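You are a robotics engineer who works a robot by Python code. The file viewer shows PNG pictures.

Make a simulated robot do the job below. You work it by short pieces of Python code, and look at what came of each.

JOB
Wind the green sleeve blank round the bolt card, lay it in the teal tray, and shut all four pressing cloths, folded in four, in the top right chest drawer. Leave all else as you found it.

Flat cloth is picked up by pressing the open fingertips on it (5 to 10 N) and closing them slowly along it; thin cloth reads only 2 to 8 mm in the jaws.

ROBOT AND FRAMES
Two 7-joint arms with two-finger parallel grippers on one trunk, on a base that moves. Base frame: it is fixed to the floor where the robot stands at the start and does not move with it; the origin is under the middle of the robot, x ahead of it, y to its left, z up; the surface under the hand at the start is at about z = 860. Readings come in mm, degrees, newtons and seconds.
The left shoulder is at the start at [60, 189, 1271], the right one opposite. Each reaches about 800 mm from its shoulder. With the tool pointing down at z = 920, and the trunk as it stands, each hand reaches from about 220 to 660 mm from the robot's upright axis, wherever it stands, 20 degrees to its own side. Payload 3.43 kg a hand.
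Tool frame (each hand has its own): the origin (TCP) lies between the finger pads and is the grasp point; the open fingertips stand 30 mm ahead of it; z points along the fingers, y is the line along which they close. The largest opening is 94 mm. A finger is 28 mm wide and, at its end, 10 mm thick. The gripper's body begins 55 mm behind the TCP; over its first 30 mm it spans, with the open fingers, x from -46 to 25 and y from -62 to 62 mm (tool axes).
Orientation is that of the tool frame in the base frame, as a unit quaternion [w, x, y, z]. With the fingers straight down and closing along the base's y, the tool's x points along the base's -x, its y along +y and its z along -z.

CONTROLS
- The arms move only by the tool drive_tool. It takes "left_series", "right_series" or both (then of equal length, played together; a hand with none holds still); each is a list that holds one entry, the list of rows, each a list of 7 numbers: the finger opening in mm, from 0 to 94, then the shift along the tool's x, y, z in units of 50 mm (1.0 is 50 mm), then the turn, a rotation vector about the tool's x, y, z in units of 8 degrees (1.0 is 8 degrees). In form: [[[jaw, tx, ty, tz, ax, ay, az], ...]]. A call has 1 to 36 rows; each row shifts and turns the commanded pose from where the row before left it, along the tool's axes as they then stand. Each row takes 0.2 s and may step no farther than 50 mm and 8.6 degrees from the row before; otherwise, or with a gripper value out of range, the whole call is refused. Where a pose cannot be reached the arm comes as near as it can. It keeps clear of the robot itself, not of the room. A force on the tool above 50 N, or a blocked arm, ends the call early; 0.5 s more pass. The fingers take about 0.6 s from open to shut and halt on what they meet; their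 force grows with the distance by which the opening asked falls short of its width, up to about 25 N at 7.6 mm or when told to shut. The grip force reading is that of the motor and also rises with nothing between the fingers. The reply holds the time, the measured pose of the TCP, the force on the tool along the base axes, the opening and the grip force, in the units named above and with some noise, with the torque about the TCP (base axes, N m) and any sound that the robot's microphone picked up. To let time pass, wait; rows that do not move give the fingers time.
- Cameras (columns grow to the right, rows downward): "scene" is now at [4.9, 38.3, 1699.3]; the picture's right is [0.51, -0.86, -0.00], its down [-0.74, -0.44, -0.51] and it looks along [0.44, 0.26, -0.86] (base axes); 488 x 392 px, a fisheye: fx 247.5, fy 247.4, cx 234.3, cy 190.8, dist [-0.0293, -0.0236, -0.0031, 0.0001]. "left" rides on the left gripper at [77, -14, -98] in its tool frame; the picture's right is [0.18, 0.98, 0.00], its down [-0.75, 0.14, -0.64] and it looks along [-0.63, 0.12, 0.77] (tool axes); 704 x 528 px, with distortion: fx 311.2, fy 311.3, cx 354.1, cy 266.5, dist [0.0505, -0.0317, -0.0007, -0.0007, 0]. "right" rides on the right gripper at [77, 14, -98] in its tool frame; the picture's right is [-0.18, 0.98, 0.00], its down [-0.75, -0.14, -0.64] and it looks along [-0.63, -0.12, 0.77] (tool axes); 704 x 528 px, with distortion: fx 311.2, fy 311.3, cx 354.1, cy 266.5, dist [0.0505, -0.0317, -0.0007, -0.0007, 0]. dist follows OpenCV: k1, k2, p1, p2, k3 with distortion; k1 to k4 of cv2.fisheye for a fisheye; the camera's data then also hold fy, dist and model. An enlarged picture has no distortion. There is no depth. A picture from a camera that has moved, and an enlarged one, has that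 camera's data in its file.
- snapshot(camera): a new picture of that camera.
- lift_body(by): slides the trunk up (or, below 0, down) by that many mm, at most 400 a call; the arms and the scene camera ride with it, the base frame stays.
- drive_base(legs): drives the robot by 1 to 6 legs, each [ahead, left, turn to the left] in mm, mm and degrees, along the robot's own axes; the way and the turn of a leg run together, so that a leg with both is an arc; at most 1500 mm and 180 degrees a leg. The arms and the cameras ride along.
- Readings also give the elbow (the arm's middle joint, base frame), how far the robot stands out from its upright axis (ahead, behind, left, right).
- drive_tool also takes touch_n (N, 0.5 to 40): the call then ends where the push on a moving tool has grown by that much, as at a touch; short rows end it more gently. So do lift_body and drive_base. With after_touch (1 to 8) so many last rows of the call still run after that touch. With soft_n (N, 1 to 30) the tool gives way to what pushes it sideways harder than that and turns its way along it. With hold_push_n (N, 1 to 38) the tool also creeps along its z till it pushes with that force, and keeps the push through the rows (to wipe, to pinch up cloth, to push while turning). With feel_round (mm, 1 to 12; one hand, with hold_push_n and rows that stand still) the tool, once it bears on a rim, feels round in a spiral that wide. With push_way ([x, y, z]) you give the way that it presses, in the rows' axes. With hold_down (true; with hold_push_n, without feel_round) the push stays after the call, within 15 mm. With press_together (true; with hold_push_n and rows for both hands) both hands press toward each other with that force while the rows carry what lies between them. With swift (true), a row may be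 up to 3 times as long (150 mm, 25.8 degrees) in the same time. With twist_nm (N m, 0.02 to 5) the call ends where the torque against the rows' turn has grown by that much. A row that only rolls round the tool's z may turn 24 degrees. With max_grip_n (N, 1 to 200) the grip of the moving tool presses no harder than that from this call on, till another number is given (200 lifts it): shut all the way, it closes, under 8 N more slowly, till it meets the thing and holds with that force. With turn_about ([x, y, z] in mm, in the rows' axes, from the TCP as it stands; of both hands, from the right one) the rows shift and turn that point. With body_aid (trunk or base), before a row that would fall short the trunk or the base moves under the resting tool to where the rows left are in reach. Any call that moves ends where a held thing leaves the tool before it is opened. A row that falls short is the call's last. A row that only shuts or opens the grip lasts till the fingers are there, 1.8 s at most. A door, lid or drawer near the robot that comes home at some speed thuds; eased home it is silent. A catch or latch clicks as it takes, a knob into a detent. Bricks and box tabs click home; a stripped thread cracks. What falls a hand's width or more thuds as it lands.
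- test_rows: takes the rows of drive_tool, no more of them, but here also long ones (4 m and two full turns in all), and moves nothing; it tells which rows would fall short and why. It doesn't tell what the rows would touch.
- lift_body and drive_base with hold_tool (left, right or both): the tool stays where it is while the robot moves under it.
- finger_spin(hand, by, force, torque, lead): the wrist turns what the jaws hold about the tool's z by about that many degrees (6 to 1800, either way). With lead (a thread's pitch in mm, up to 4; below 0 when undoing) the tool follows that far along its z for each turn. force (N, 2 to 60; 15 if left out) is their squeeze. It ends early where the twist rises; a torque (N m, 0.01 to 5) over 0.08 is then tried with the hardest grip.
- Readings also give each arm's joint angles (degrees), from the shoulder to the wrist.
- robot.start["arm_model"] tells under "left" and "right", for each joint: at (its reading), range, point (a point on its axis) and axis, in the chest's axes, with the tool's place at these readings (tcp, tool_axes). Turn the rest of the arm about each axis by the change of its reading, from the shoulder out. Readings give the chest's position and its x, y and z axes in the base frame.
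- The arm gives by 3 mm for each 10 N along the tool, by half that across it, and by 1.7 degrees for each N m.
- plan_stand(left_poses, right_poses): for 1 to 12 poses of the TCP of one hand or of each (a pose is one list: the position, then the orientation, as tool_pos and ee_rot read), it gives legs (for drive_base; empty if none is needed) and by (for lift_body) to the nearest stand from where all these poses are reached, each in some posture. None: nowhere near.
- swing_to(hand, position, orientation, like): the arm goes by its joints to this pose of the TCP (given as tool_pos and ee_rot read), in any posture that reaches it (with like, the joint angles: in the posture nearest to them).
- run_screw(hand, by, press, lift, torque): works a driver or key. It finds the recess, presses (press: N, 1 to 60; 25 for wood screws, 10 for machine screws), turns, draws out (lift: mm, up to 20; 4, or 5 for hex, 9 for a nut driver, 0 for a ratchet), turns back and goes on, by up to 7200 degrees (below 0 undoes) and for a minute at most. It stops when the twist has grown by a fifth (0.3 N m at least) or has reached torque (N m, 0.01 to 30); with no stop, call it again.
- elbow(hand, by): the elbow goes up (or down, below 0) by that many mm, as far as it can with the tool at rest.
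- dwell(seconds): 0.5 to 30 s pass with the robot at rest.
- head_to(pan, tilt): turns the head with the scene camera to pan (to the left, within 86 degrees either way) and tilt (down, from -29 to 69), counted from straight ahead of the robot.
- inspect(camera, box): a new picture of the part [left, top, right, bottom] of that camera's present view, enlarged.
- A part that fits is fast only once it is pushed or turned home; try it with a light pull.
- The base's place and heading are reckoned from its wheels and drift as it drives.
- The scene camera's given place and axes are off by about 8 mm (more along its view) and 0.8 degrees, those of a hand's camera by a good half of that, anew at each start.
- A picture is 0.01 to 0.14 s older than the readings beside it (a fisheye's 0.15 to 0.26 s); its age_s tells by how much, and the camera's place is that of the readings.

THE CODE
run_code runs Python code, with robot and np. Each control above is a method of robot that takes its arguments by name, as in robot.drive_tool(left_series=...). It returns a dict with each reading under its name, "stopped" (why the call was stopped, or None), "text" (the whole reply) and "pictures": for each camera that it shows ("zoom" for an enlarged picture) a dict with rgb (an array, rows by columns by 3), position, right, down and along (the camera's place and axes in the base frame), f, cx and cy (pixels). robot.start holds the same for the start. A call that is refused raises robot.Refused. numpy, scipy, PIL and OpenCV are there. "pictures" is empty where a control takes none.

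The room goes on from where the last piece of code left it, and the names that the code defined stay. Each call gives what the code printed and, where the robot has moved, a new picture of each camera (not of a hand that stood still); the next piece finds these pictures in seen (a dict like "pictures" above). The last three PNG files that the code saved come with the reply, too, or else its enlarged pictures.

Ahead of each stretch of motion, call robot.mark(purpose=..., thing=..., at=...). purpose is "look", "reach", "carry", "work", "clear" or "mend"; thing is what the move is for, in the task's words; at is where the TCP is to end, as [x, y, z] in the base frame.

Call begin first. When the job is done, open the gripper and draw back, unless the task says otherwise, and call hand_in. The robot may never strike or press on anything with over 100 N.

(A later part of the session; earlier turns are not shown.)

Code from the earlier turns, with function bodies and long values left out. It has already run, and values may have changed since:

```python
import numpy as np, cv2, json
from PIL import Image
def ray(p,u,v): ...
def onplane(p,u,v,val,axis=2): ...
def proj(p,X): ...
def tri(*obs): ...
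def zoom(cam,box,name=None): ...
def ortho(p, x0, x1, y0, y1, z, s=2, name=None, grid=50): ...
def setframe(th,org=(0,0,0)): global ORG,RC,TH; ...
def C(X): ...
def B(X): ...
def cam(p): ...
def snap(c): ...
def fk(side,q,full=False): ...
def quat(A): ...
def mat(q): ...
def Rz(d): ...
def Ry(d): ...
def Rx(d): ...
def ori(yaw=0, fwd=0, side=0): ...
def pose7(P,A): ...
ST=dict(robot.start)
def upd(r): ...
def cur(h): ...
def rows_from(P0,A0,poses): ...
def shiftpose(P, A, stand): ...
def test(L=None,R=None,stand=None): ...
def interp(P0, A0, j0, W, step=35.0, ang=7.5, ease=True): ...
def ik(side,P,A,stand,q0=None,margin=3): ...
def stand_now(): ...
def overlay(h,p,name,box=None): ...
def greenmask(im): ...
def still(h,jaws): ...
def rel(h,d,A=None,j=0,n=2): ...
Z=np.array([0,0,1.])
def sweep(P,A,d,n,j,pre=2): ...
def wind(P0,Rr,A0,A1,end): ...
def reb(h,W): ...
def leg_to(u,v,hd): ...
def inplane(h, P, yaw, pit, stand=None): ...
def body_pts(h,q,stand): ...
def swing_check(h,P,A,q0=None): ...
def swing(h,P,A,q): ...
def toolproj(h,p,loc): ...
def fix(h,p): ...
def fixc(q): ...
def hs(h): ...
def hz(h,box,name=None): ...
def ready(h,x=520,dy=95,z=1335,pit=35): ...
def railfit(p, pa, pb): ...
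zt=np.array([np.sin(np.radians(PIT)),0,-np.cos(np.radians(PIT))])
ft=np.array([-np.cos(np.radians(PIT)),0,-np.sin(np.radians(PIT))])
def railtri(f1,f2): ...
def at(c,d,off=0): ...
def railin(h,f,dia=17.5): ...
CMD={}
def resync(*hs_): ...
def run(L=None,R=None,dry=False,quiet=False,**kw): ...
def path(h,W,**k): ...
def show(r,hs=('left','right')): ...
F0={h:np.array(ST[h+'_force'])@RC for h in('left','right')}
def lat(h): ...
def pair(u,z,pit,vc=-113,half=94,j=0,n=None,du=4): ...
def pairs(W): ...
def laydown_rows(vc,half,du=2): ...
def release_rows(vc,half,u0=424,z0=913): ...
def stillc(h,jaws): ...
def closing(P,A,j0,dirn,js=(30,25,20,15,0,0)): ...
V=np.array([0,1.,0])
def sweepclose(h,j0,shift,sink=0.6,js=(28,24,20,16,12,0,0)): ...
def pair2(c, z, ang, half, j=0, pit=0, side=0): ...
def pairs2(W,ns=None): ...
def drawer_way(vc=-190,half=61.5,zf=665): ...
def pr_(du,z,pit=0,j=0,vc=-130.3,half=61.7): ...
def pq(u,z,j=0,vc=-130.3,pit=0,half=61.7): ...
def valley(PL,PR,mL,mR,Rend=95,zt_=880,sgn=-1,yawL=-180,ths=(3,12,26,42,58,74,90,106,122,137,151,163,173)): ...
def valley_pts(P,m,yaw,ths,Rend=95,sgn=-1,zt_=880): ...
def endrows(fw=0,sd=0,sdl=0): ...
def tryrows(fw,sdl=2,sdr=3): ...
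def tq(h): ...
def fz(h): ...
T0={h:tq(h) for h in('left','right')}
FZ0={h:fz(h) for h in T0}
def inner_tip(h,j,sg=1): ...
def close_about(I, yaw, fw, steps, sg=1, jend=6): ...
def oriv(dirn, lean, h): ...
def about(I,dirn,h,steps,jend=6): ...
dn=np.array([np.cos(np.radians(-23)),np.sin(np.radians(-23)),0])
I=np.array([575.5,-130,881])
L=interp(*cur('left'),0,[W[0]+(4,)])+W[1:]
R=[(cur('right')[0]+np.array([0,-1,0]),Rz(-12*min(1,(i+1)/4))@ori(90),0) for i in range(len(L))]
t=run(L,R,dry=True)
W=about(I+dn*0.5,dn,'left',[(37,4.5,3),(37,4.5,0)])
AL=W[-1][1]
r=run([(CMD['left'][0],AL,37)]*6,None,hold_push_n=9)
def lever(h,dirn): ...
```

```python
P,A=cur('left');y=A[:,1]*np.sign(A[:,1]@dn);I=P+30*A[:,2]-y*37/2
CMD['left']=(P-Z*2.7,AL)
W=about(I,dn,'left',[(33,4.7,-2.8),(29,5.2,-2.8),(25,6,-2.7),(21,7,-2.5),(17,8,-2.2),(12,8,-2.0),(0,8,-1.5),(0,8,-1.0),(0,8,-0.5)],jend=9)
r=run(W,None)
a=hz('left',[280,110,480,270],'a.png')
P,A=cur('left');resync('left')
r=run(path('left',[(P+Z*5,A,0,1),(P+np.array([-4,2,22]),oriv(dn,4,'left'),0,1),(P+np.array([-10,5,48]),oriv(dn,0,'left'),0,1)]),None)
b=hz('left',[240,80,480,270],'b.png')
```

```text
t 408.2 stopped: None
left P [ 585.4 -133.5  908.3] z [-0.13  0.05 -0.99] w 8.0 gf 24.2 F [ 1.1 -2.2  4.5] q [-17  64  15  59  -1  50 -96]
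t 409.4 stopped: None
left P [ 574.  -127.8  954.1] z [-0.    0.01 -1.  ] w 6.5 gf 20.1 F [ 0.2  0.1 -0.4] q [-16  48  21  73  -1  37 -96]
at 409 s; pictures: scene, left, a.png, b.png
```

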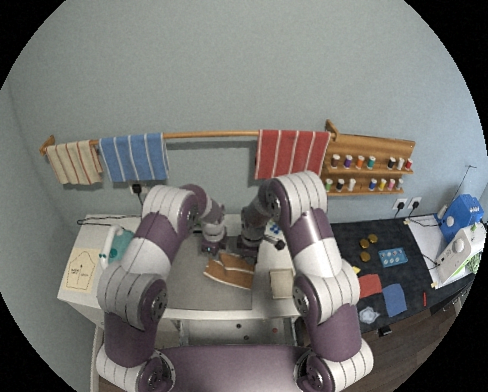

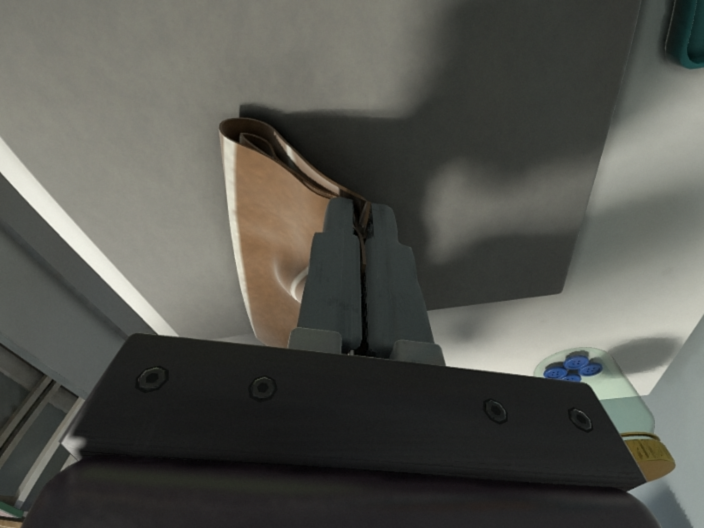

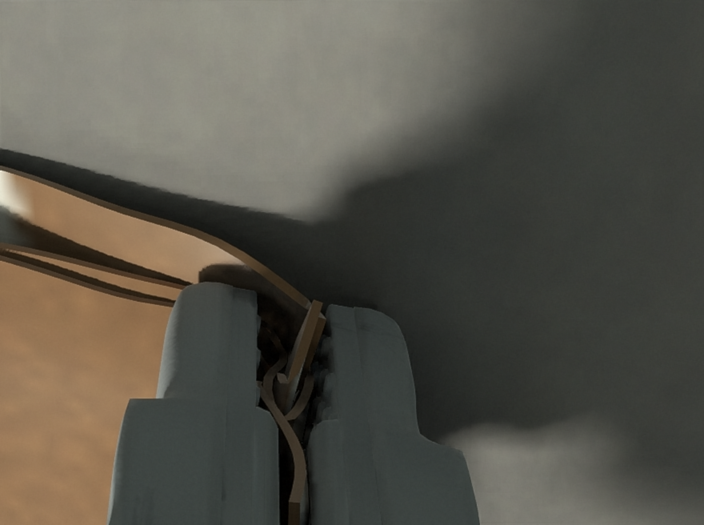

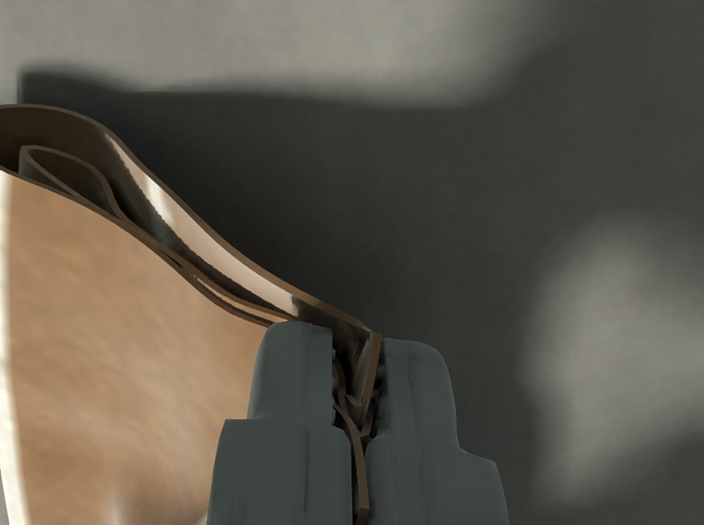

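```python
robot.mark(purpose='carry',thing='brown pressing cloth',at=list(B([300,-190,705])))
L=path('left',[([550,-126,990],Rz(-14)@ori(-90),0,2),([520,-127,1020],Rz(-5)@ori(-90),0,2),([505,-128,1040],ori(-90),0,1)])
R=path('right',[([532,-247,998],Rz(-8)@ori(90),0,2),([514,-250,1026],Rz(-3)@ori(90),0,2),([506,-251.5,1045],ori(90),0,1)])
t=run(L,R,dry=True)
if 'every row' in t:
    r=run(L,R)
    a=hz('left',[240,80,480,270],'a.png');b=hz('right',[240,80,480,270],'b.png')
    p=cam(zoom('scene',[195,235,275,300],'c.png'))
```

```text
5 rows: every row is in reach
t 410.9 stopped: None
left P [ 503.2 -128.5 1040.1] z [ 0.01 -0.   -1.  ] w 6.5 gf 20.4 F [-0.  -1.9 -1.1] q [-19  26  25  93   0  36 -71]
right P [ 506.1 -251.1 1045.6] z [ 0.  0. -1.] w 3.0 gf 25.3 F [-0.4  2.8  0.3] q [-18  42  -8 112   0  33 -72]
at 411 s; pictures: scene, right, left, a.png, b.png, c.png
```

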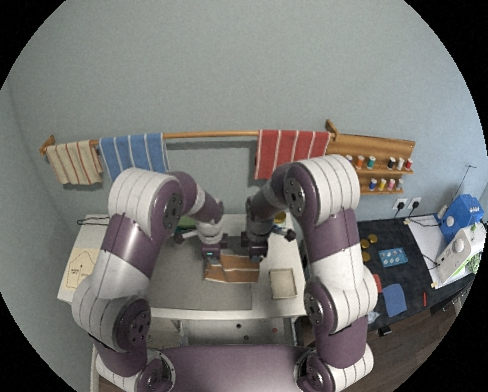

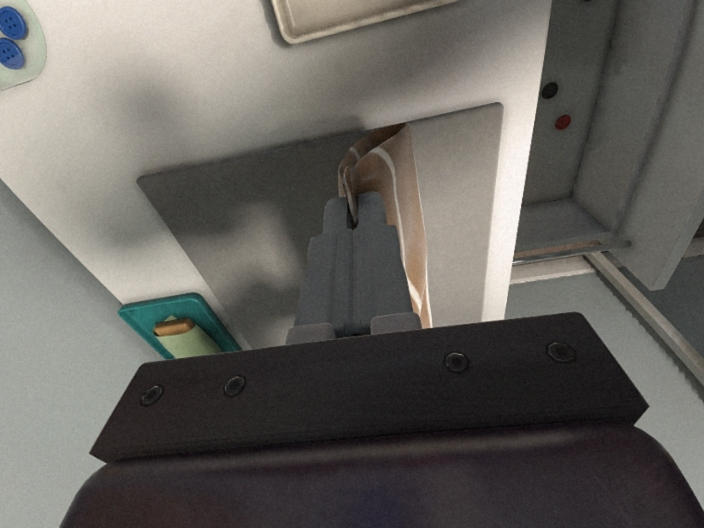

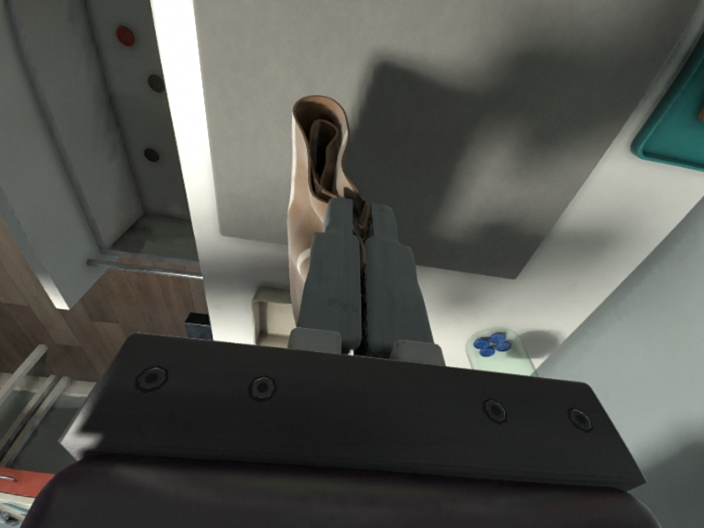

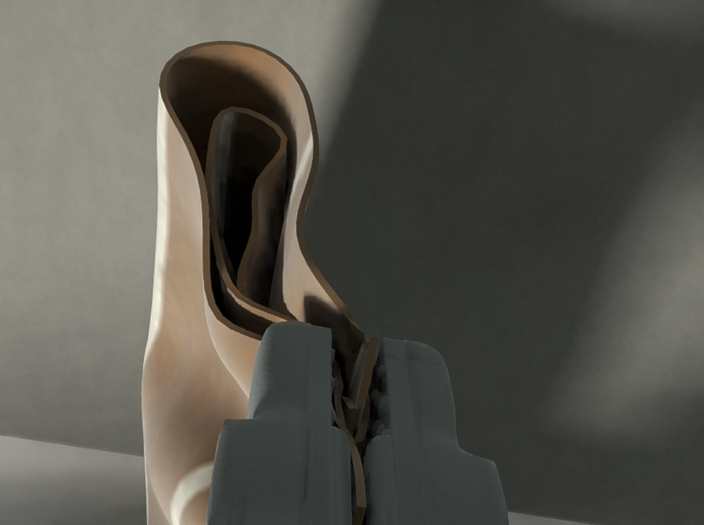

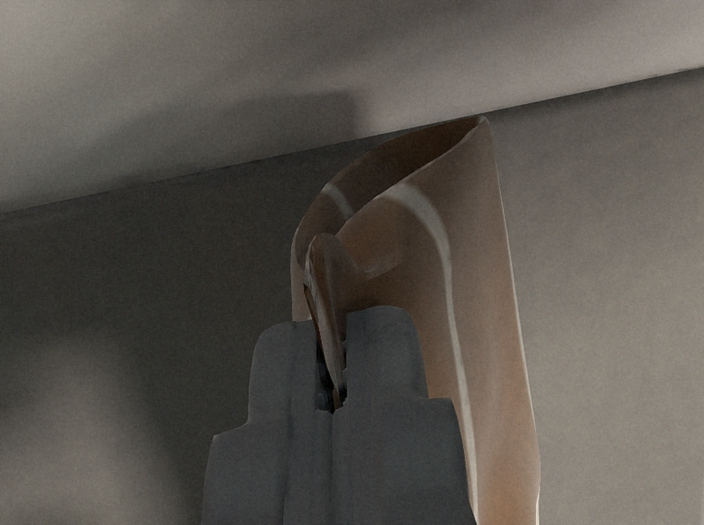

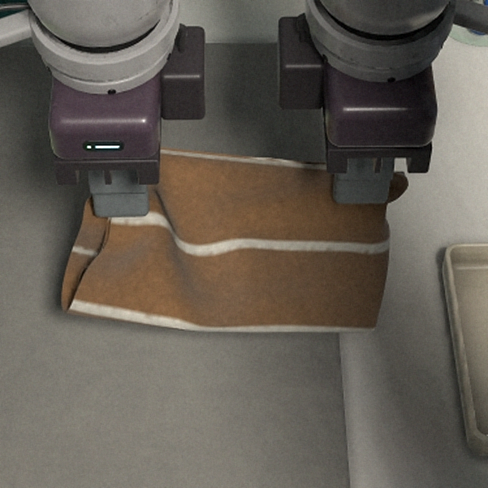

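```python
r=upd(robot.drive_base(legs=[[-250,0,0]]));resync();show(r);print(stand_now())
pl=hs('left');pr=hs('right')
o1=ortho(pl,120,480,-420,40,665,1.4,None,50);o2=ortho(pr,120,480,-420,40,665,1.4,None,50)
Image.fromarray(np.hstack([o1,o2])).save('c.png')
p=cam(zoom('scene',[165,230,305,330],'b.png'))
```

```text
t 413.5 stopped: None
left P [ 253.9 -130.  1038. ] z [-0.  0. -1.] w 6.5 gf 20.0 F [ 0.  -2.4 -0.8] q [-19  26  25  92   0  36 -71]
right P [ 256.  -253.4 1043.6] z [-0.    0.01 -1.  ] w 3.0 gf 25.0 F [ 0.1  2.7 -0.2] q [-18  42  -8 112   0  34 -73]
(np.float64(-196.6), np.float64(-187.3), np.float64(-0.2), 1227.0)
at 414 s; pictures: scene, right, left, c.png, b.png
```

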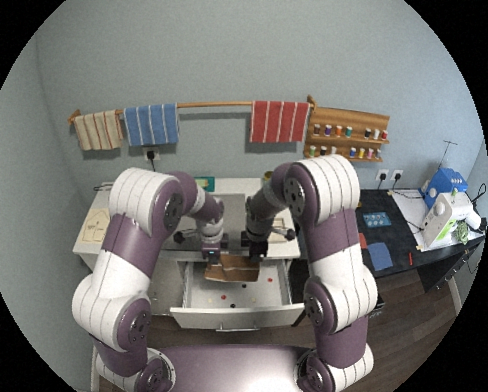

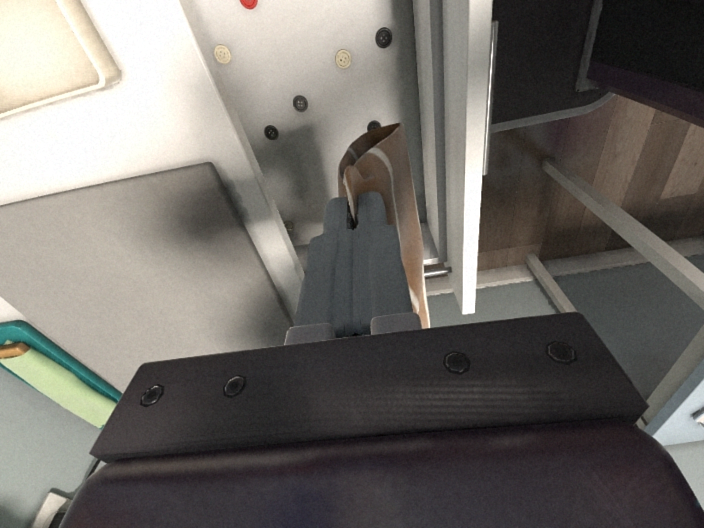

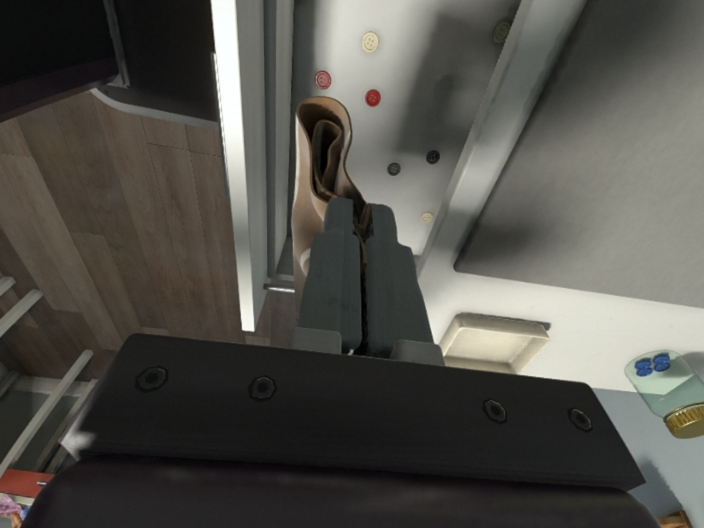

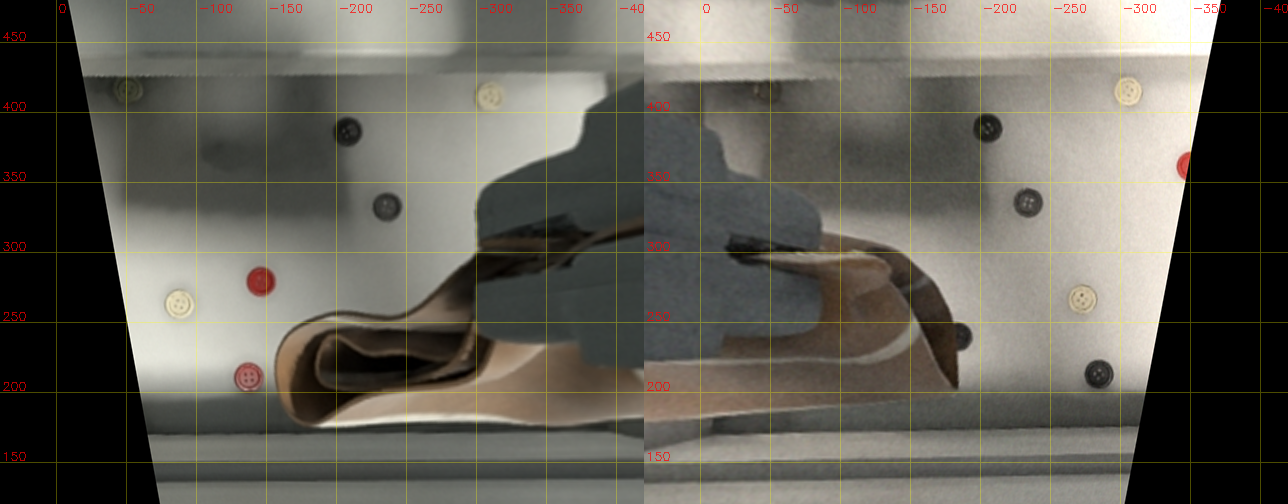

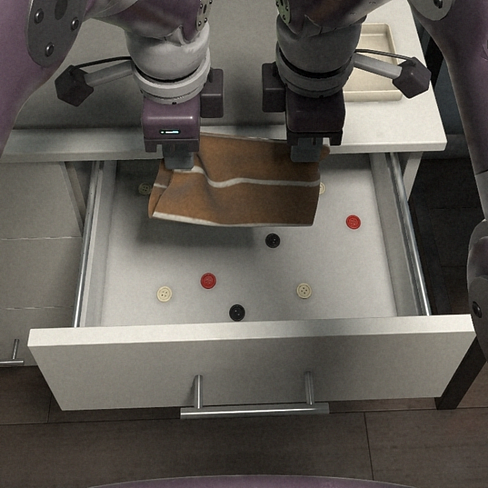

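```python
print('btn',tri((pl,394,169),(pr,300,103)),tri((pl,433,157),(pr,271,132)),tri((pl,427,217),(pr,223,54)))
print('scene btn',tri((pl,394,169),(pr,300,103),(p,273,241)),onplane(p,273,241,667))
print('panel top inner (left cam)',[onplane(pl,u_,v_,837).round() for u_,v_ in((236,20),(254,325))],'outer',[onplane(pl,u_,v_,837).round() for u_,v_ in((212,20),(241,328))])
print('panel top inner (right cam)',[onplane(pr,u_,v_,837).round() for u_,v_ in((467,20),(462,310))],'outer',[onplane(pr,u_,v_,837).round() for u_,v_ in((491,20),(475,310))])
print('chest edge L',[onplane(pl,u_,v_,874).round() for u_,v_ in((545,20),(420,270))],'R',[onplane(pr,u_,v_,874).round() for u_,v_ in((172,20),(296,280))])
print('rails scene',[onplane(p,u_,v_,785).round() for u_,v_ in((77,322),(98,170),(425,312),(394,165))])
print('panel scene',[onplane(p,u_,v_,837).round() for u_,v_ in((30,329),(470,315))],'chest edge',[onplane(p,u_,v_,874).round() for u_,v_ in((60,152),(440,141))])
Image.fromarray(cv2.resize(np.hstack([pl['rgb'][:,150:600],pr['rgb'][:,130:580]]),None,fx=1.4,fy=1.4)).save('a.png')
```

```text
btn (array([ 333.1, -235.3,  669. ]), [1.3, 1.3]) (array([ 385.7, -206.9,  670. ]), [1.1, 1.1]) (array([ 409.4, -305.6,  674.1]), [1.1, 1.1])
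scene btn (array([ 332.4, -234.6,  662.9]), [2.9, 3.2, 4.5]) [ 326.06258016 -232.08263128  667.        ]
panel top inner (left cam) [array([151., -80., 837.]), array([ 154., -439.,  837.])] outer [array([134., -83., 837.]), array([ 135., -449.,  837.])]
panel top inner (right cam) [array([ 159., -299.,  837.]), array([151.,  38., 837.])] outer [array([ 141., -295.,  837.]), array([133.,  42., 837.])]
chest edge L [array([361., -41., 874.]), array([ 348., -263.,  874.])] R [array([ 364., -339.,  874.]), array([355., -96., 874.])]
rails scene [array([173.,   4., 785.]), array([369.,   8., 785.]), array([ 184., -402.,  785.]), array([ 376., -396.,  785.])]
panel scene [array([147.,  43., 837.]), array([ 161., -438.,  837.])] chest edge [array([342.,  40., 874.]), array([ 357., -438.,  874.])]
at 414 s; pictures: a.png
```

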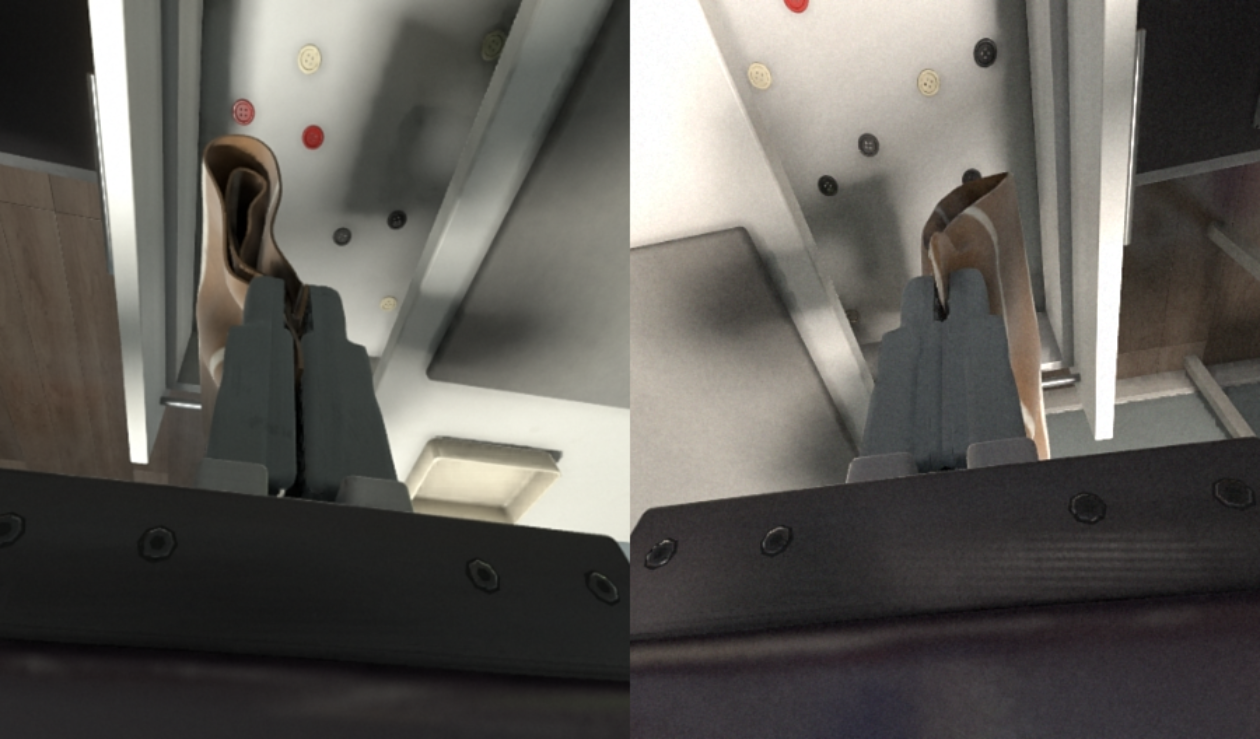

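```python
def tipspose(u,v,z,lean,h,j=0,side=0):
    A=ori(-90 if h=='left' else 90,lean,side*(-1 if h=='left' else 1));return (np.array([u,v,z],float)-30*A[:,2],A,j)
def both(u,z,lean,j=0,vc=-193,half=61.3,dzl=0,dul=0,n=None,side=0):
    a=tipspose(u+dul,vc+half,z+dzl,lean,'left',j,side);b=tipspose(u,vc-half,z,lean,'right',j,side)
    return (a+(n,),b+(n,)) if n else (a,b)
def clear_report(L,R,every=1):
    st=stand_now()
    for h,W in(('left',L),('right',R)):
        q=np.array(ST[h+'_joint angles']);mn=[999,999,999];qs=[]
        for P,A,j in W:
            q,e,ea=ik(h,P,A,st,q);qs.append(q.round().astype(int))
            pts=[]
            for zz,yy,x0,x1 in((30,j/2+10,-14,14),(0,j/2+14,-14,14),(-50,j/2+24,-14,14),(-55,62,-46,25),(-85,62,-46,25),(-135,58,-46,28),(-140,46,-46,46),(-205,50,-50,50),(-260,50,-50,50)):
                pts+=[[x,y,zz] for x in(x0,x1) for y in(-yy,yy)]
            pts=np.array(pts).reshape(-1,4,3)
            pts=np.concatenate([pts[:-1]*(1-s)+pts[1:]*s for s in np.linspace(0,1,8)]).reshape(-1,3)
            pts=np.vstack([pts,[[x,y,zz] for x in(60,100) for y in(-38,38) for zz in(-72,-125)]])
            X=P+pts@A.T
            d1=np.min(np.hypot(np.maximum(X[:,0]-PANEL,0),np.maximum(X[:,2]-837,0)))
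            d2=np.min(np.hypot(np.maximum(EDGE-X[:,0],0),np.maximum(np.maximum(X[:,2]-875,840-X[:,2]),0)))
            low=X[X[:,2]<800];d3=min(VL-low[:,1].max(),low[:,1].min()-VR) if len(low) else 999
            mn=np.minimum(mn,[d1,d2,d3])
        print(h,'clear panel,top,rails',np.round(mn),'q',qs[0],qs[len(qs)//2],qs[-1],'J6 min',min(q[5] for q in qs))
PANEL,EDGE,VL,VR=156,351,0,-392
W=[both(246,900,0,n=3,dzl=-5),both(240,790,0,n=3,dzl=-5),both(240,758,0,n=2,dzl=-5),both(252,732,2,n=2,dzl=-4),both(272,704,5,n=2,dzl=-2,dul=-3),both(292,683,8,n=2,dul=-6)]
L,R=pairs(W)
S=[both(294,678,9,16,dul=-6),both(308,678,12,20,dul=-4),both(324,679,15,22),both(340,680,17,22),both(338,700,16,24),both(300,730,10,24),both(265,770,3,24),both(255,900,0,24)]
clear_report(L+[s[0] for s in S],R+[s[1] for s in S])
print(test(L+[s[0] for s in S],R+[s[1] for s in S]))
```

```text
left clear panel,top,rails [22.  0. 32.] q [-18  32  26  89   0  32 -72] [-19  78  28  58  -8  12 -64] [-18  39  35  80   0  27 -71] J6 min 10
right clear panel,top,rails [23.  0. 38.] q [-18  48  -6 109   0  29 -73] [-18  90   0  78 -11   8 -61] [-17  51  11  96   0  22 -73] J6 min 6
every row is in reach
at 414 s; pictures: scene
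```

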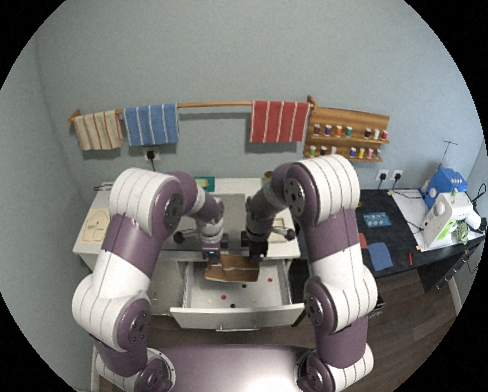

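```python
S=[both(294,678,10,16,dul=-6),both(308,678,14,20,dul=-4),both(322,679,18,22),both(336,680,22,22),both(334,696,22,24),both(305,718,16,24),both(275,745,9,24),both(256,780,3,24)]
for s in S: print(s[0][0].round(),end=' ');clear_report([s[0]],[s[1]])
print(test(L+[s[0] for s in S],R+[s[1] for s in S]))
```

```text
[ 283. -132.  708.] left clear panel,top,rails [46. 31. 32.] q [ -19  101  -12   81   98   -3 -169] [ -19  101  -12   81   98   -3 -169] [ -19  101  -12   81   98   -3 -169] J6 min -3
right clear panel,top,rails [52. 25. 38.] q [-18  89  14  62 -27   7 -46] [-18  89  14  62 -27   7 -46] [-18  89  14  62 -27   7 -46] J6 min 7
[ 297. -132.  707.] left clear panel,top,rails [52. 25. 32.] q [ -19   99   -7   76   81   -5 -153] [ -19   99   -7   76   81   -5 -153] [ -19   99   -7   76   81   -5 -153] J6 min -5
right clear panel,top,rails [56. 21. 38.] q [ -18  101  -11   77   84   -4 -157] [ -18  101  -11   77   84   -4 -157] [ -18  101  -11   77   84   -4 -157] J6 min -4
[ 313. -132.  708.] left clear panel,top,rails [60. 18. 32.] q [ -19   98   -3   71   58   -7 -130] [ -19   98   -3   71   58   -7 -130] [ -19   98   -3   71   58   -7 -130] J6 min -7
right clear panel,top,rails [60. 18. 38.] q [ -18  101   -9   76   50   -7 -123] [ -18  101   -9   76   50   -7 -123] [ -18  101   -9   76   50   -7 -123] J6 min -7
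[ 325. -132.  708.] left clear panel,top,rails [59. 14. 32.] q [ -19   96    4   67   45  -10 -117] [ -19   96    4   67   45  -10 -117] [ -19   96    4   67   45  -10 -117] J6 min -10
right clear panel,top,rails [59. 14. 38.] q [ -18  101   -7   74   38  -11 -111] [ -18  101   -7   74   38  -11 -111] [ -18  101   -7   74   38  -11 -111] J6 min -11
[ 323. -132.  724.] left clear panel,top,rails [62.  9. 32.] q [ -19   91    7   69   42  -11 -114] [ -19   91    7   69   42  -11 -114] [ -19   91    7   69   42  -11 -114] J6 min -11
right clear panel,top,rails [62.  9. 38.] q [ -18   97   -6   78   35  -12 -108] [ -18   97   -6   78   35  -12 -108] [ -18   97   -6   78   35  -12 -108] J6 min -12
[ 297. -132.  747.] left clear panel,top,rails [ 52.  16. 107.] q [ -19   87    2   80   48   -7 -119] [ -19   87    2   80   48   -7 -119] [ -19   87    2   80   48   -7 -119] J6 min -7
right clear panel,top,rails [ 52.  16. 113.] q [ -18   91   -7   86   40   -8 -112] [ -18   91   -7   86   40   -8 -112] [ -18   91   -7   86   40   -8 -112] J6 min -8
[ 270. -132.  775.] left clear panel,top,rails [ 41.  28. 118.] q [ -19   88  -11   95   98   -3 -169] [ -19   88  -11   95   98   -3 -169] [ -19   88  -11   95   98   -3 -169] J6 min -3
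right clear panel,top,rails [ 41.  28. 124.] q [ -18   88  -11   95   93   -3 -165] [ -18   88  -11   95   93   -3 -165] [ -18   88  -11   95   93   -3 -165] J6 min -3
[ 254. -132.  810.] left clear panel,top,rails [ 42.  38. 118.] q [-19  61  31  72  -4  13 -67] [-19  61  31  72  -4  13 -67] [-19  61  31  72  -4  13 -67] J6 min 13
right clear panel,top,rails [ 42.  38. 124.] q [-18  75   1  93  -6   8 -66] [-18  75   1  93  -6   8 -66] [-18  75   1  93  -6   8 -66] J6 min 8
every row is in reach
at 414 s; pictures: scene
```

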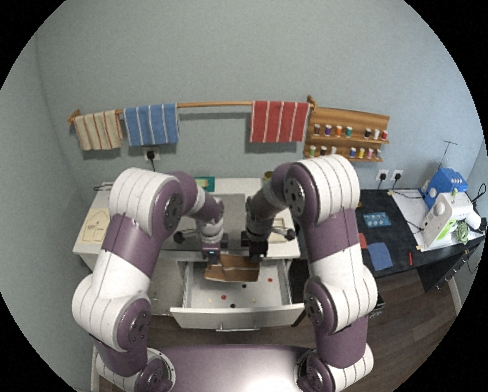

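```python
L,R=pairs(W)
r=run(L,R)
pl=hs('left');pr=hs('right')
o1=ortho(pl,150,380,-320,-70,670,2.2,None,20);o2=ortho(pr,150,380,-320,-70,670,2.2,None,20)
Image.fromarray(np.hstack([o1,o2])).save('c.png')
```

```text
t 417.3 stopped: None
left P [ 280.6 -132.6  713.6] z [ 0.14  0.   -0.99] w 6.5 gf 20.2 F [ 0.5 -2.9 -1. ] q [-19  80  30  52 -17  10 -54]
right P [ 285.2 -254.   713.6] z [ 0.14  0.01 -0.99] w 3.0 gf 25.1 F [-0.8  2.5  0.4] q [-17  90   7  70 -23   5 -50]
at 417 s; pictures: scene, right, left, c.png
```

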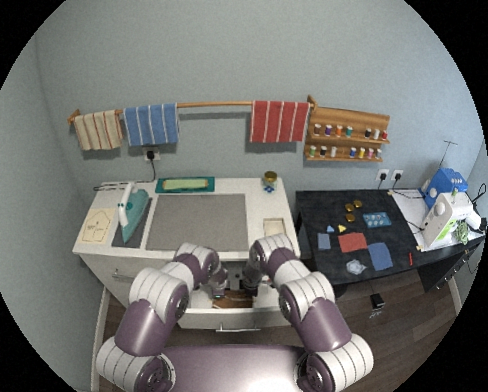

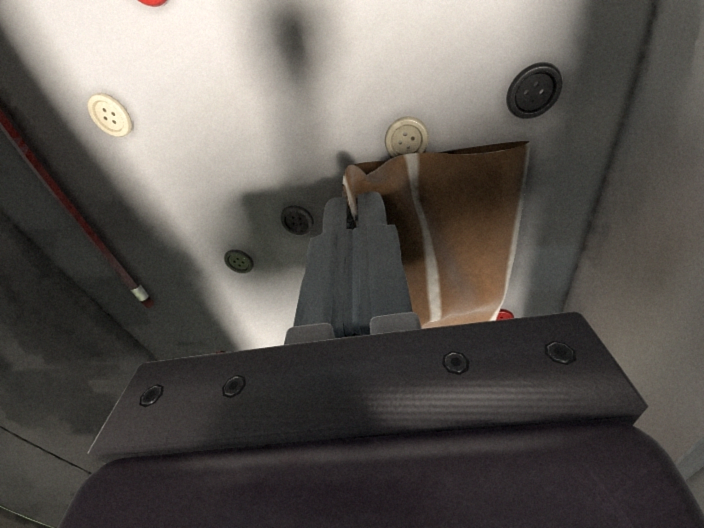

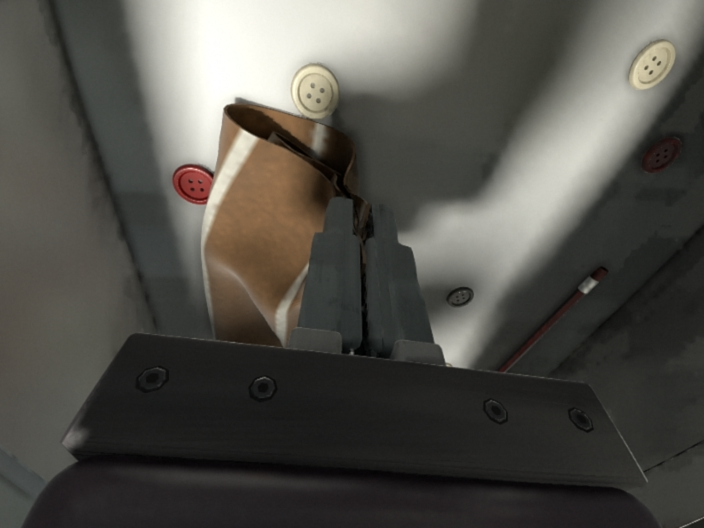

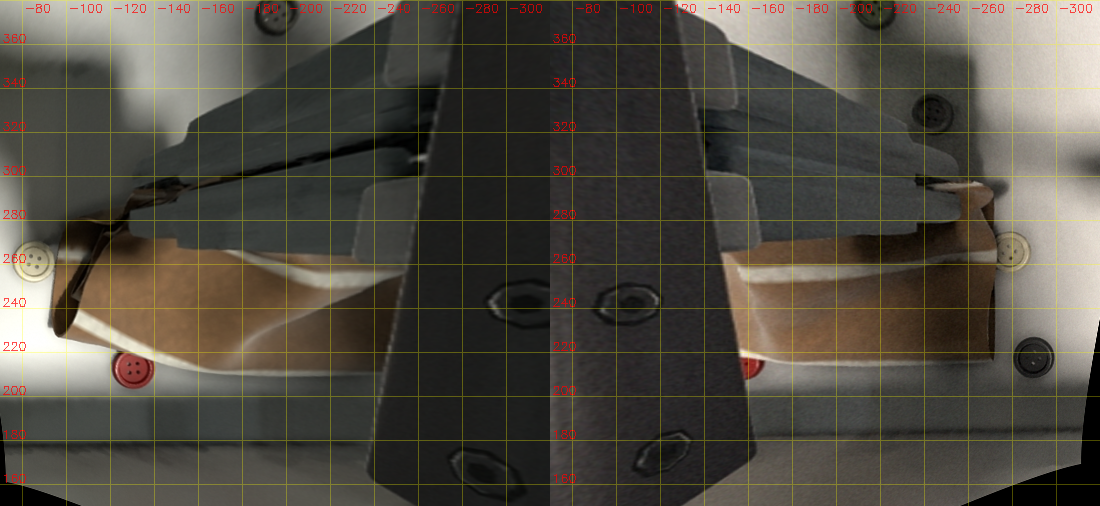

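```python
print(tri((pl,460,297),(pr,238,261)))
robot.mark(purpose='clear',thing='brown pressing cloth',at=list(B([256,-193,850])))
S=[both(293,678.5,10,16,dul=-5),both(307,678.5,13,20,dul=-3),both(321,679.5,17,22),both(335,680.5,21,22),both(333,696,21,24),both(305,718,16,24),both(275,745,9,24),both(258,780,3,26),both(252,825,0,30)]
L=[s[0] for s in S];R=[s[1] for s in S]
t=run(L,R,dry=True)
if 'every row' in t:
    r=run(L,R)
    pl=hs('left');pr=hs('right')
    o1=ortho(pl,150,380,-320,-70,672,2.2,None,20);o2=ortho(pr,150,380,-320,-70,672,2.2,None,20)
    Image.fromarray(np.hstack([o1,o2])).save('c.png')
```

```text
(array([ 385.8, -208.4,  657.9]), [0.8, 0.8])
9 rows: every row is in reach
t 419.6 stopped: None
left P [ 249.4 -131.9  855.9] z [ 0.01  0.   -1.  ] w 29.5 gf 0.2 F [ 0.   0.  -0.1] q [-19  54  27  82  -1  17 -69]
right P [ 252.  -253.4  855.6] z [ 0.01 -0.01 -1.  ] w 30.0 gf 0.1 F [ 0.   0.5 -0.7] q [-18  64   6  96  -2  14 -70]
at 420 s; pictures: scene, right, left, c.png
```

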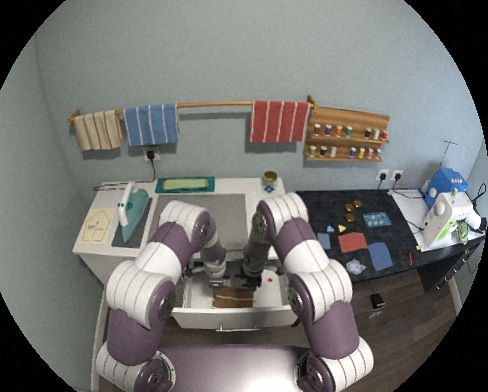

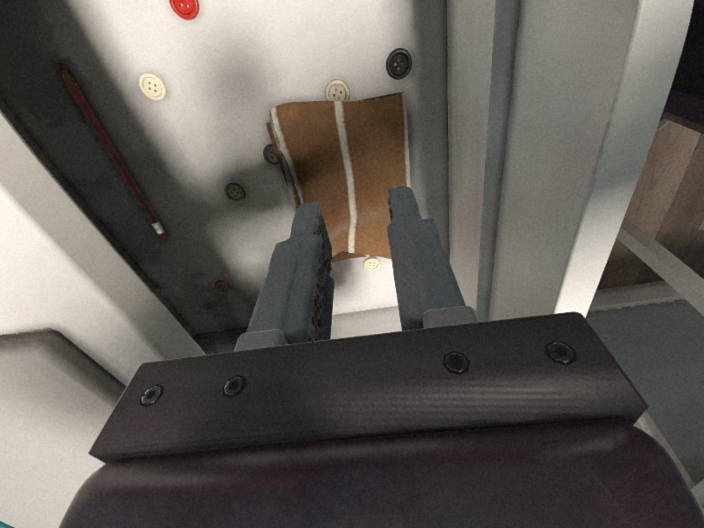

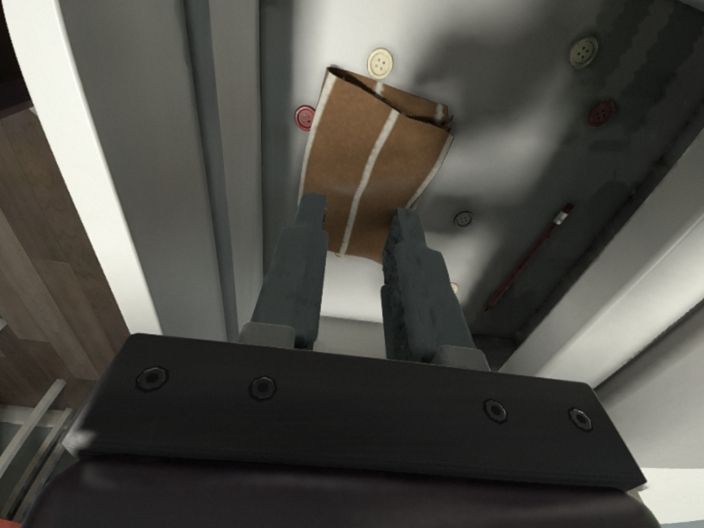

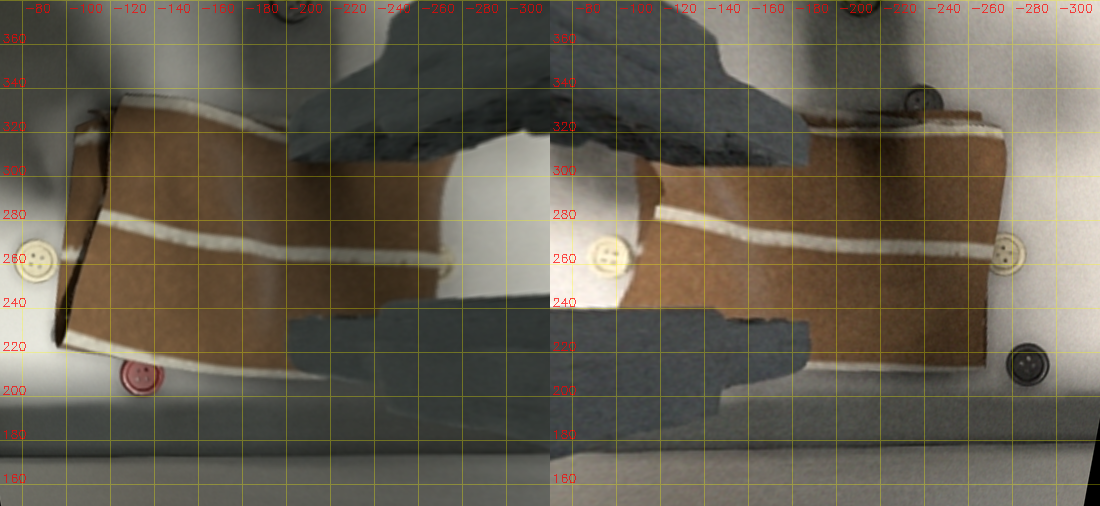

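```python
print(zt,ft,F0)
def chk(name,W,st,q0):
    out=[]
    for h,k in(('left',0),('right',1)):
        q=np.array(q0[h],float);row=[]
        for w in W:
            q,e,ea=ik(h,w[k][0],w[k][1],st,q,margin=1)
            row.append('%d/%d%s'%(q[5],q[6],'' if e<1 and ea<0.5 else '!(%.0f,%.0f)'%(e,ea)))
        print(name,h,' '.join(row))
q0={'left':[-15,30,25,80,0,35,-75],'right':[-15,30,25,80,0,35,-75]}
for zc in (1227,1268,1320):
    st=(68,154,0,zc)
    chk('rail %d'%zc,[pair(588,1335,35,154),pair(680,1370,38,154),pair(750,1328,38,154),pair(700,1385,42,154),pair(650,1415,44,154),pair(615,1420,44,154),pair(590,1395,40,154)],st,q0)
    st=(68,-50,0,zc)
    def nf(v,z,pit=0,tw=0): return (np.array([435,v,z]),ori(0,pit),0),(np.array([623,v,z]),ori(180-tw,pit),0)
    chk('lay %d'%zc,[nf(-20,1100,10),nf(-30,1058,8),nf(-70,1022,4),nf(-130,972,1),nf(-180,932,0,3),nf(-206,914,0,6),nf(-235,914,0,10)],st,{'left':[-40,30,25,80,0,35,40],'right':[-15,30,25,80,0,35,-160]})
    st=(68,-149,0,zc)
    chk('far pinch %d'%zc,[pair(638,950,0,-149,62),pair(638,907,-3,-149,62,du=0),pair(600,985,0,-149,62),pair(530,1010,0,-149,62),pair(430,915,4,-149,62)],st,q0)
```

```text
[ 0.61566148  0.         -0.78801075] [-0.78801075  0.         -0.61566148] {'left': array([0.41205021, 0.01465008, 0.1       ]), 'right': array([-1.46862666, -3.06155773,  0.1       ])}
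rail 1227 left 44/-68 53/-74 53/-76 50/-74 48/-71 47/-69 47/-68
rail 1227 right 44/-68 53/-74 53/-76!(2,1) 51/-74 48/-71 47/-69 47/-68
lay 1227 left 28/38 23/39 25/39 28/42 30/45 32/48 36/50
lay 1227 right 51/-151 48/-153 48/-159 44/-167 41/-170 39/-170 39/-169
far pinch 1227 left 48/-76 51/-77 43/-75 35/-72 7/-54
far pinch 1227 right 49/-76 51/-76 44/-75 35/-72 7/-55
rail 1268 left 36/-65 44/-72 46/-75 43/-72 41/-68 40/-66 40/-65
rail 1268 right 36/-65 45/-72 47/-75 43/-72 41/-68 40/-66 40/-65
lay 1268 left 21/42 17/43 20/41 24/42 27/45 30/48 34/50
lay 1268 right 46/-150 44/-152 44/-159 41/-167 39/-170 37/-170 37/-169
far pinch 1268 left 46/-76 50/-77 39/-75 30/-72 6/-51
far pinch 1268 right 47/-76 50/-76 40/-75 31/-72 6/-51
rail 1320 left 27/-60 35/-69 37/-72 33/-68 31/-64 31/-61 31/-60
rail 1320 right 27/-60 36/-69 38/-73 34/-68 32/-64 31/-61 31/-60
lay 1320 left 14/48 12/49 15/43 20/42 26/45 29/48 33/50
lay 1320 right 41/-149 39/-152 40/-159 38/-167 37/-170 36/-170 36/-169
far pinch 1320 left 44/-76 51/-77 36/-75 25/-72 -5/-82
far pinch 1320 right 45/-76 51/-76 37/-75 25/-72 -5/-83
at 420 s; pictures: none, as the robot has not moved
```

```python
robot.mark(purpose='reach',thing='blue pressing cloth',at=list(B([750,154,1328])))
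r=upd(robot.lift_body(by=41));resync()
def to_ready():
    W={}
    for h in('left','right'):
        P,A=cur(h);Pr,Ar=ready(h);s=1 if h=='left' else -1
        W[h]=path(h,[(P+Z*110,A,36,3),(P*0.5+Pr*0.5+Z*15,inplane(h,P,-90*s,10),42,4),(Pr,Ar,46,7)])
    return W['left'],W['right']
L,R=to_ready()
t=run(L,R,dry=True)
if 'every row' in t:
    r=run(L,R)
    r=upd(robot.drive_base(legs=[leg_to(66,154,0)]));resync();show(r);print(stand_now())
```

```text
14 rows: every row is in reach
t 424.7 stopped: None
left P [ 324.5  -92.1 1335.6] z [ 0.57 -0.01 -0.82] w 46.5 gf 0.1 F [0.6 0.4 0.2] q [-15   4  11  96 -14  35 -66]
right P [ 321.6 -284.4 1336.1] z [ 0.57 -0.   -0.82] w 45.0 gf 0.1 F [-1.5 -2.3 -0.3] q [-15  14  -9 107 -15  35 -65]
t 427.9 stopped: None
left P [ 594.2  258.9 1335.7] z [ 0.58 -0.01 -0.82] w 46.5 gf 0.0 F [ 0.8  0.7 -0.1] q [-15   4  11  96 -14  35 -66]
right P [ 592.4   66.4 1336.3] z [ 0.57  0.   -0.82] w 45.0 gf 0.2 F [-1.7 -2.8 -0.6] q [-15  13  -9 108 -16  34 -64]
(np.float64(76.6), np.float64(157.0), np.float64(-0.1), 1266.2)
at 428 s; pictures: scene, right, left
```

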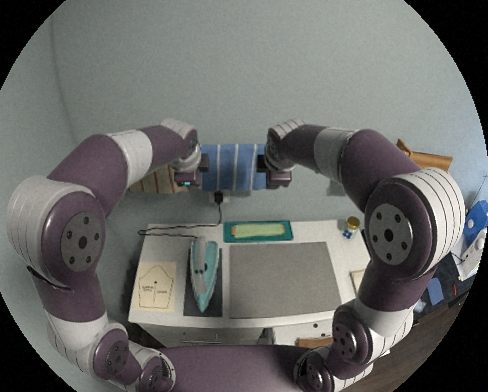

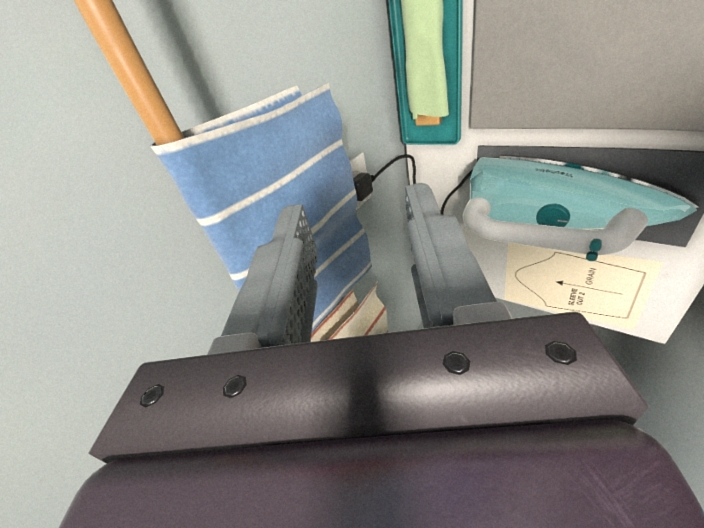

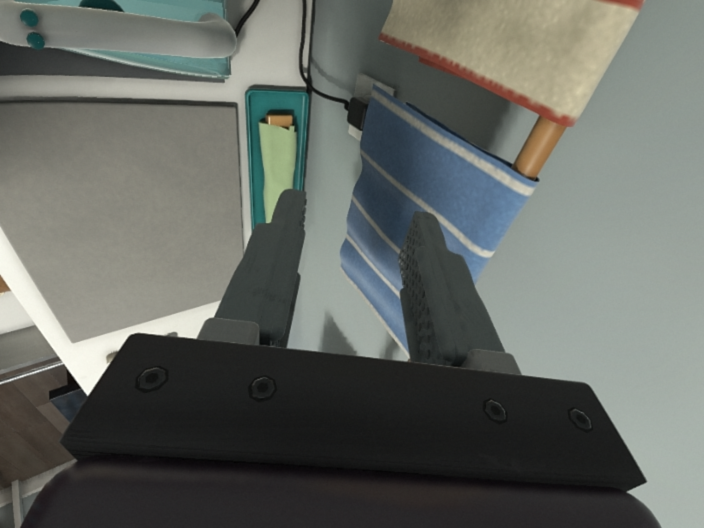

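```python
a=hz('left',[480,100,600,200],'a.png');b=hz('right',[110,80,230,180],'b.png')
pl=hs('left');pr=hs('right')
```

```text
at 428 s; pictures: a.png, b.png
```

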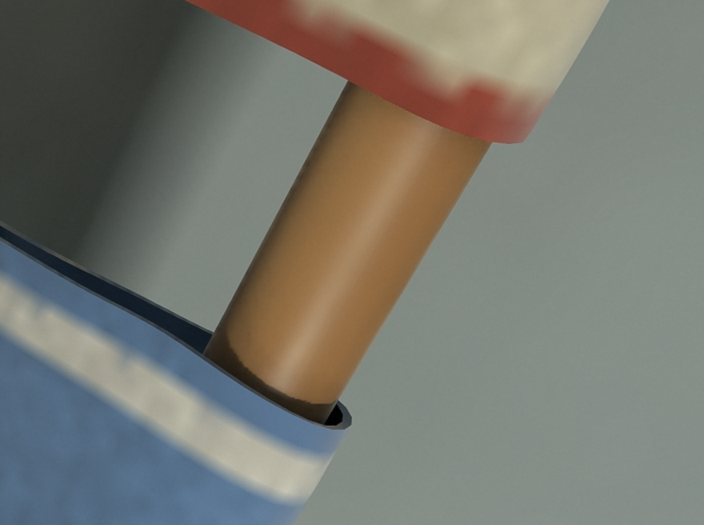

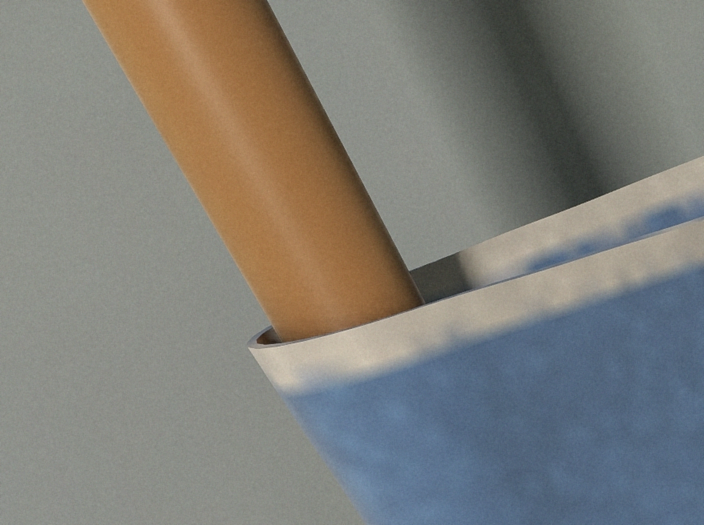

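```python
def railedges(p,row,c0=0,c1=None):
    im=p['rgb'].astype(float);l=im[row-2:row+3].mean(0);s=(l[:,0]-l[:,2])/(l.sum(1)+1)
    c1=c1 or len(s);m=(s>0.06);m[:c0]=False;m[c1:]=False;idx=np.where(m)[0]
    return (idx[0]-0.5,row),(idx[-1]+0.5,row)
def railsum(h,p,rows,c0=0,c1=None):
    fs=[]
    for rw in rows:
        e=railedges(p,rw,c0,c1);f=railfit(p,*e);o,a_,hh=f
        uz=o[0]+(1311-o[1])/np.tan(a_);fs.append(f)
        print(h,rw,e,'by dia',railin(h,f)[0],'by z: u',round(uz,1),'dia',round(2*np.sin(hh)*abs((1311-o[1])/np.sin(a_)),1))
    return fs
fL1=railsum('left',a,(180,250,300));fR1=railsum('right',b,(100,200,250))
print('left edge',onplane(a,345,425,1311+9),onplane(a,270,398,752,0),' right edge',onplane(b,252,348,1311+9),onplane(b,340,333,756,0))
```

```text
left 180 ((np.float64(295.5), 180), (np.float64(469.5), 180)) by dia [ 753.   258.9 1312.3] by z: u 756.2 dia 17.7
left 250 ((np.float64(257.5), 250), (np.float64(427.5), 250)) by dia [ 752.2  258.9 1312.6] by z: u 756.1 dia 17.8
left 300 ((np.float64(231.5), 300), (np.float64(397.5), 300)) by dia [ 753.2  258.9 1312.3] by z: u 756.2 dia 17.7
right 100 ((np.float64(139.5), 100), (np.float64(318.5), 100)) by dia [ 758.3   66.4 1311.4] by z: u 759.2 dia 17.6
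right 200 ((np.float64(197.5), 200), (np.float64(371.5), 200)) by dia [ 756.4   66.4 1312.1] by z: u 759.0 dia 17.7
right 250 ((np.float64(227.5), 250), (np.float64(396.5), 250)) by dia [ 758.9   66.4 1311. ] by z: u 759.0 dia 17.5
left edge [ 764.39098629  264.65041046 1320.        ] [ 752.          267.05853531 1314.25606825]  right edge [ 769.31838747   41.0925512  1320.        ] [ 756.           40.68677983 1314.46831491]
at 428 s; pictures: none, as the robot has not moved
```

```python
print('front R',onplane(pr,329,83,38,1).round(),'back R',onplane(pr,298,87,38,1).round(),'| on u',onplane(pr,329,83,750,0).round(),onplane(pr,298,87,770,0).round())
print('front L',onplane(pl,375,92,750,0).round())
cL=np.array([755,244,1311.5]);cR=np.array([759,64,1311.0])
AL=ori(-90,38);AR=ori(90,38)
L=path('left',[([660,250,1372],ori(-90,37),46,3),(at(cL,-32),AL,46,3)]);R=path('right',[([662,64,1372],ori(90,37),46,3),(at(cR,-32),AR,46,3)])
t=run(L,R,dry=True)
if 'every row' in t:
    r=run(L,R)
    for h,c in(('left',cL),('right',cR)):
        p_=hs(h);print(h,proj(p_,[c+V*(32 if h=='left' else -32)]).round())
```

```text
front R [ 716.   38. 1190.] back R [ 745.   38. 1197.] | on u [ 750.   46. 1151.] [ 770.   43. 1173.]
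front L [ 750.  272. 1144.]
6 rows: every row is in reach
t 430.3 stopped: None
left P [ 717.9  243.9 1359.7] z [ 0.62  0.   -0.79] w 46.5 gf 0.1 F [0.6 0.3 0. ] q [-14  30   3  65 -11  46 -72]
right P [ 722.1   63.7 1359.2] z [ 0.61 -0.   -0.79] w 45.0 gf 0.1 F [-1.4 -2.6 -0.2] q [-11  37 -13  74 -10  46 -74]
left [[366. 130.]]
right [[346. 123.]]
at 430 s; pictures: scene, right, left
```

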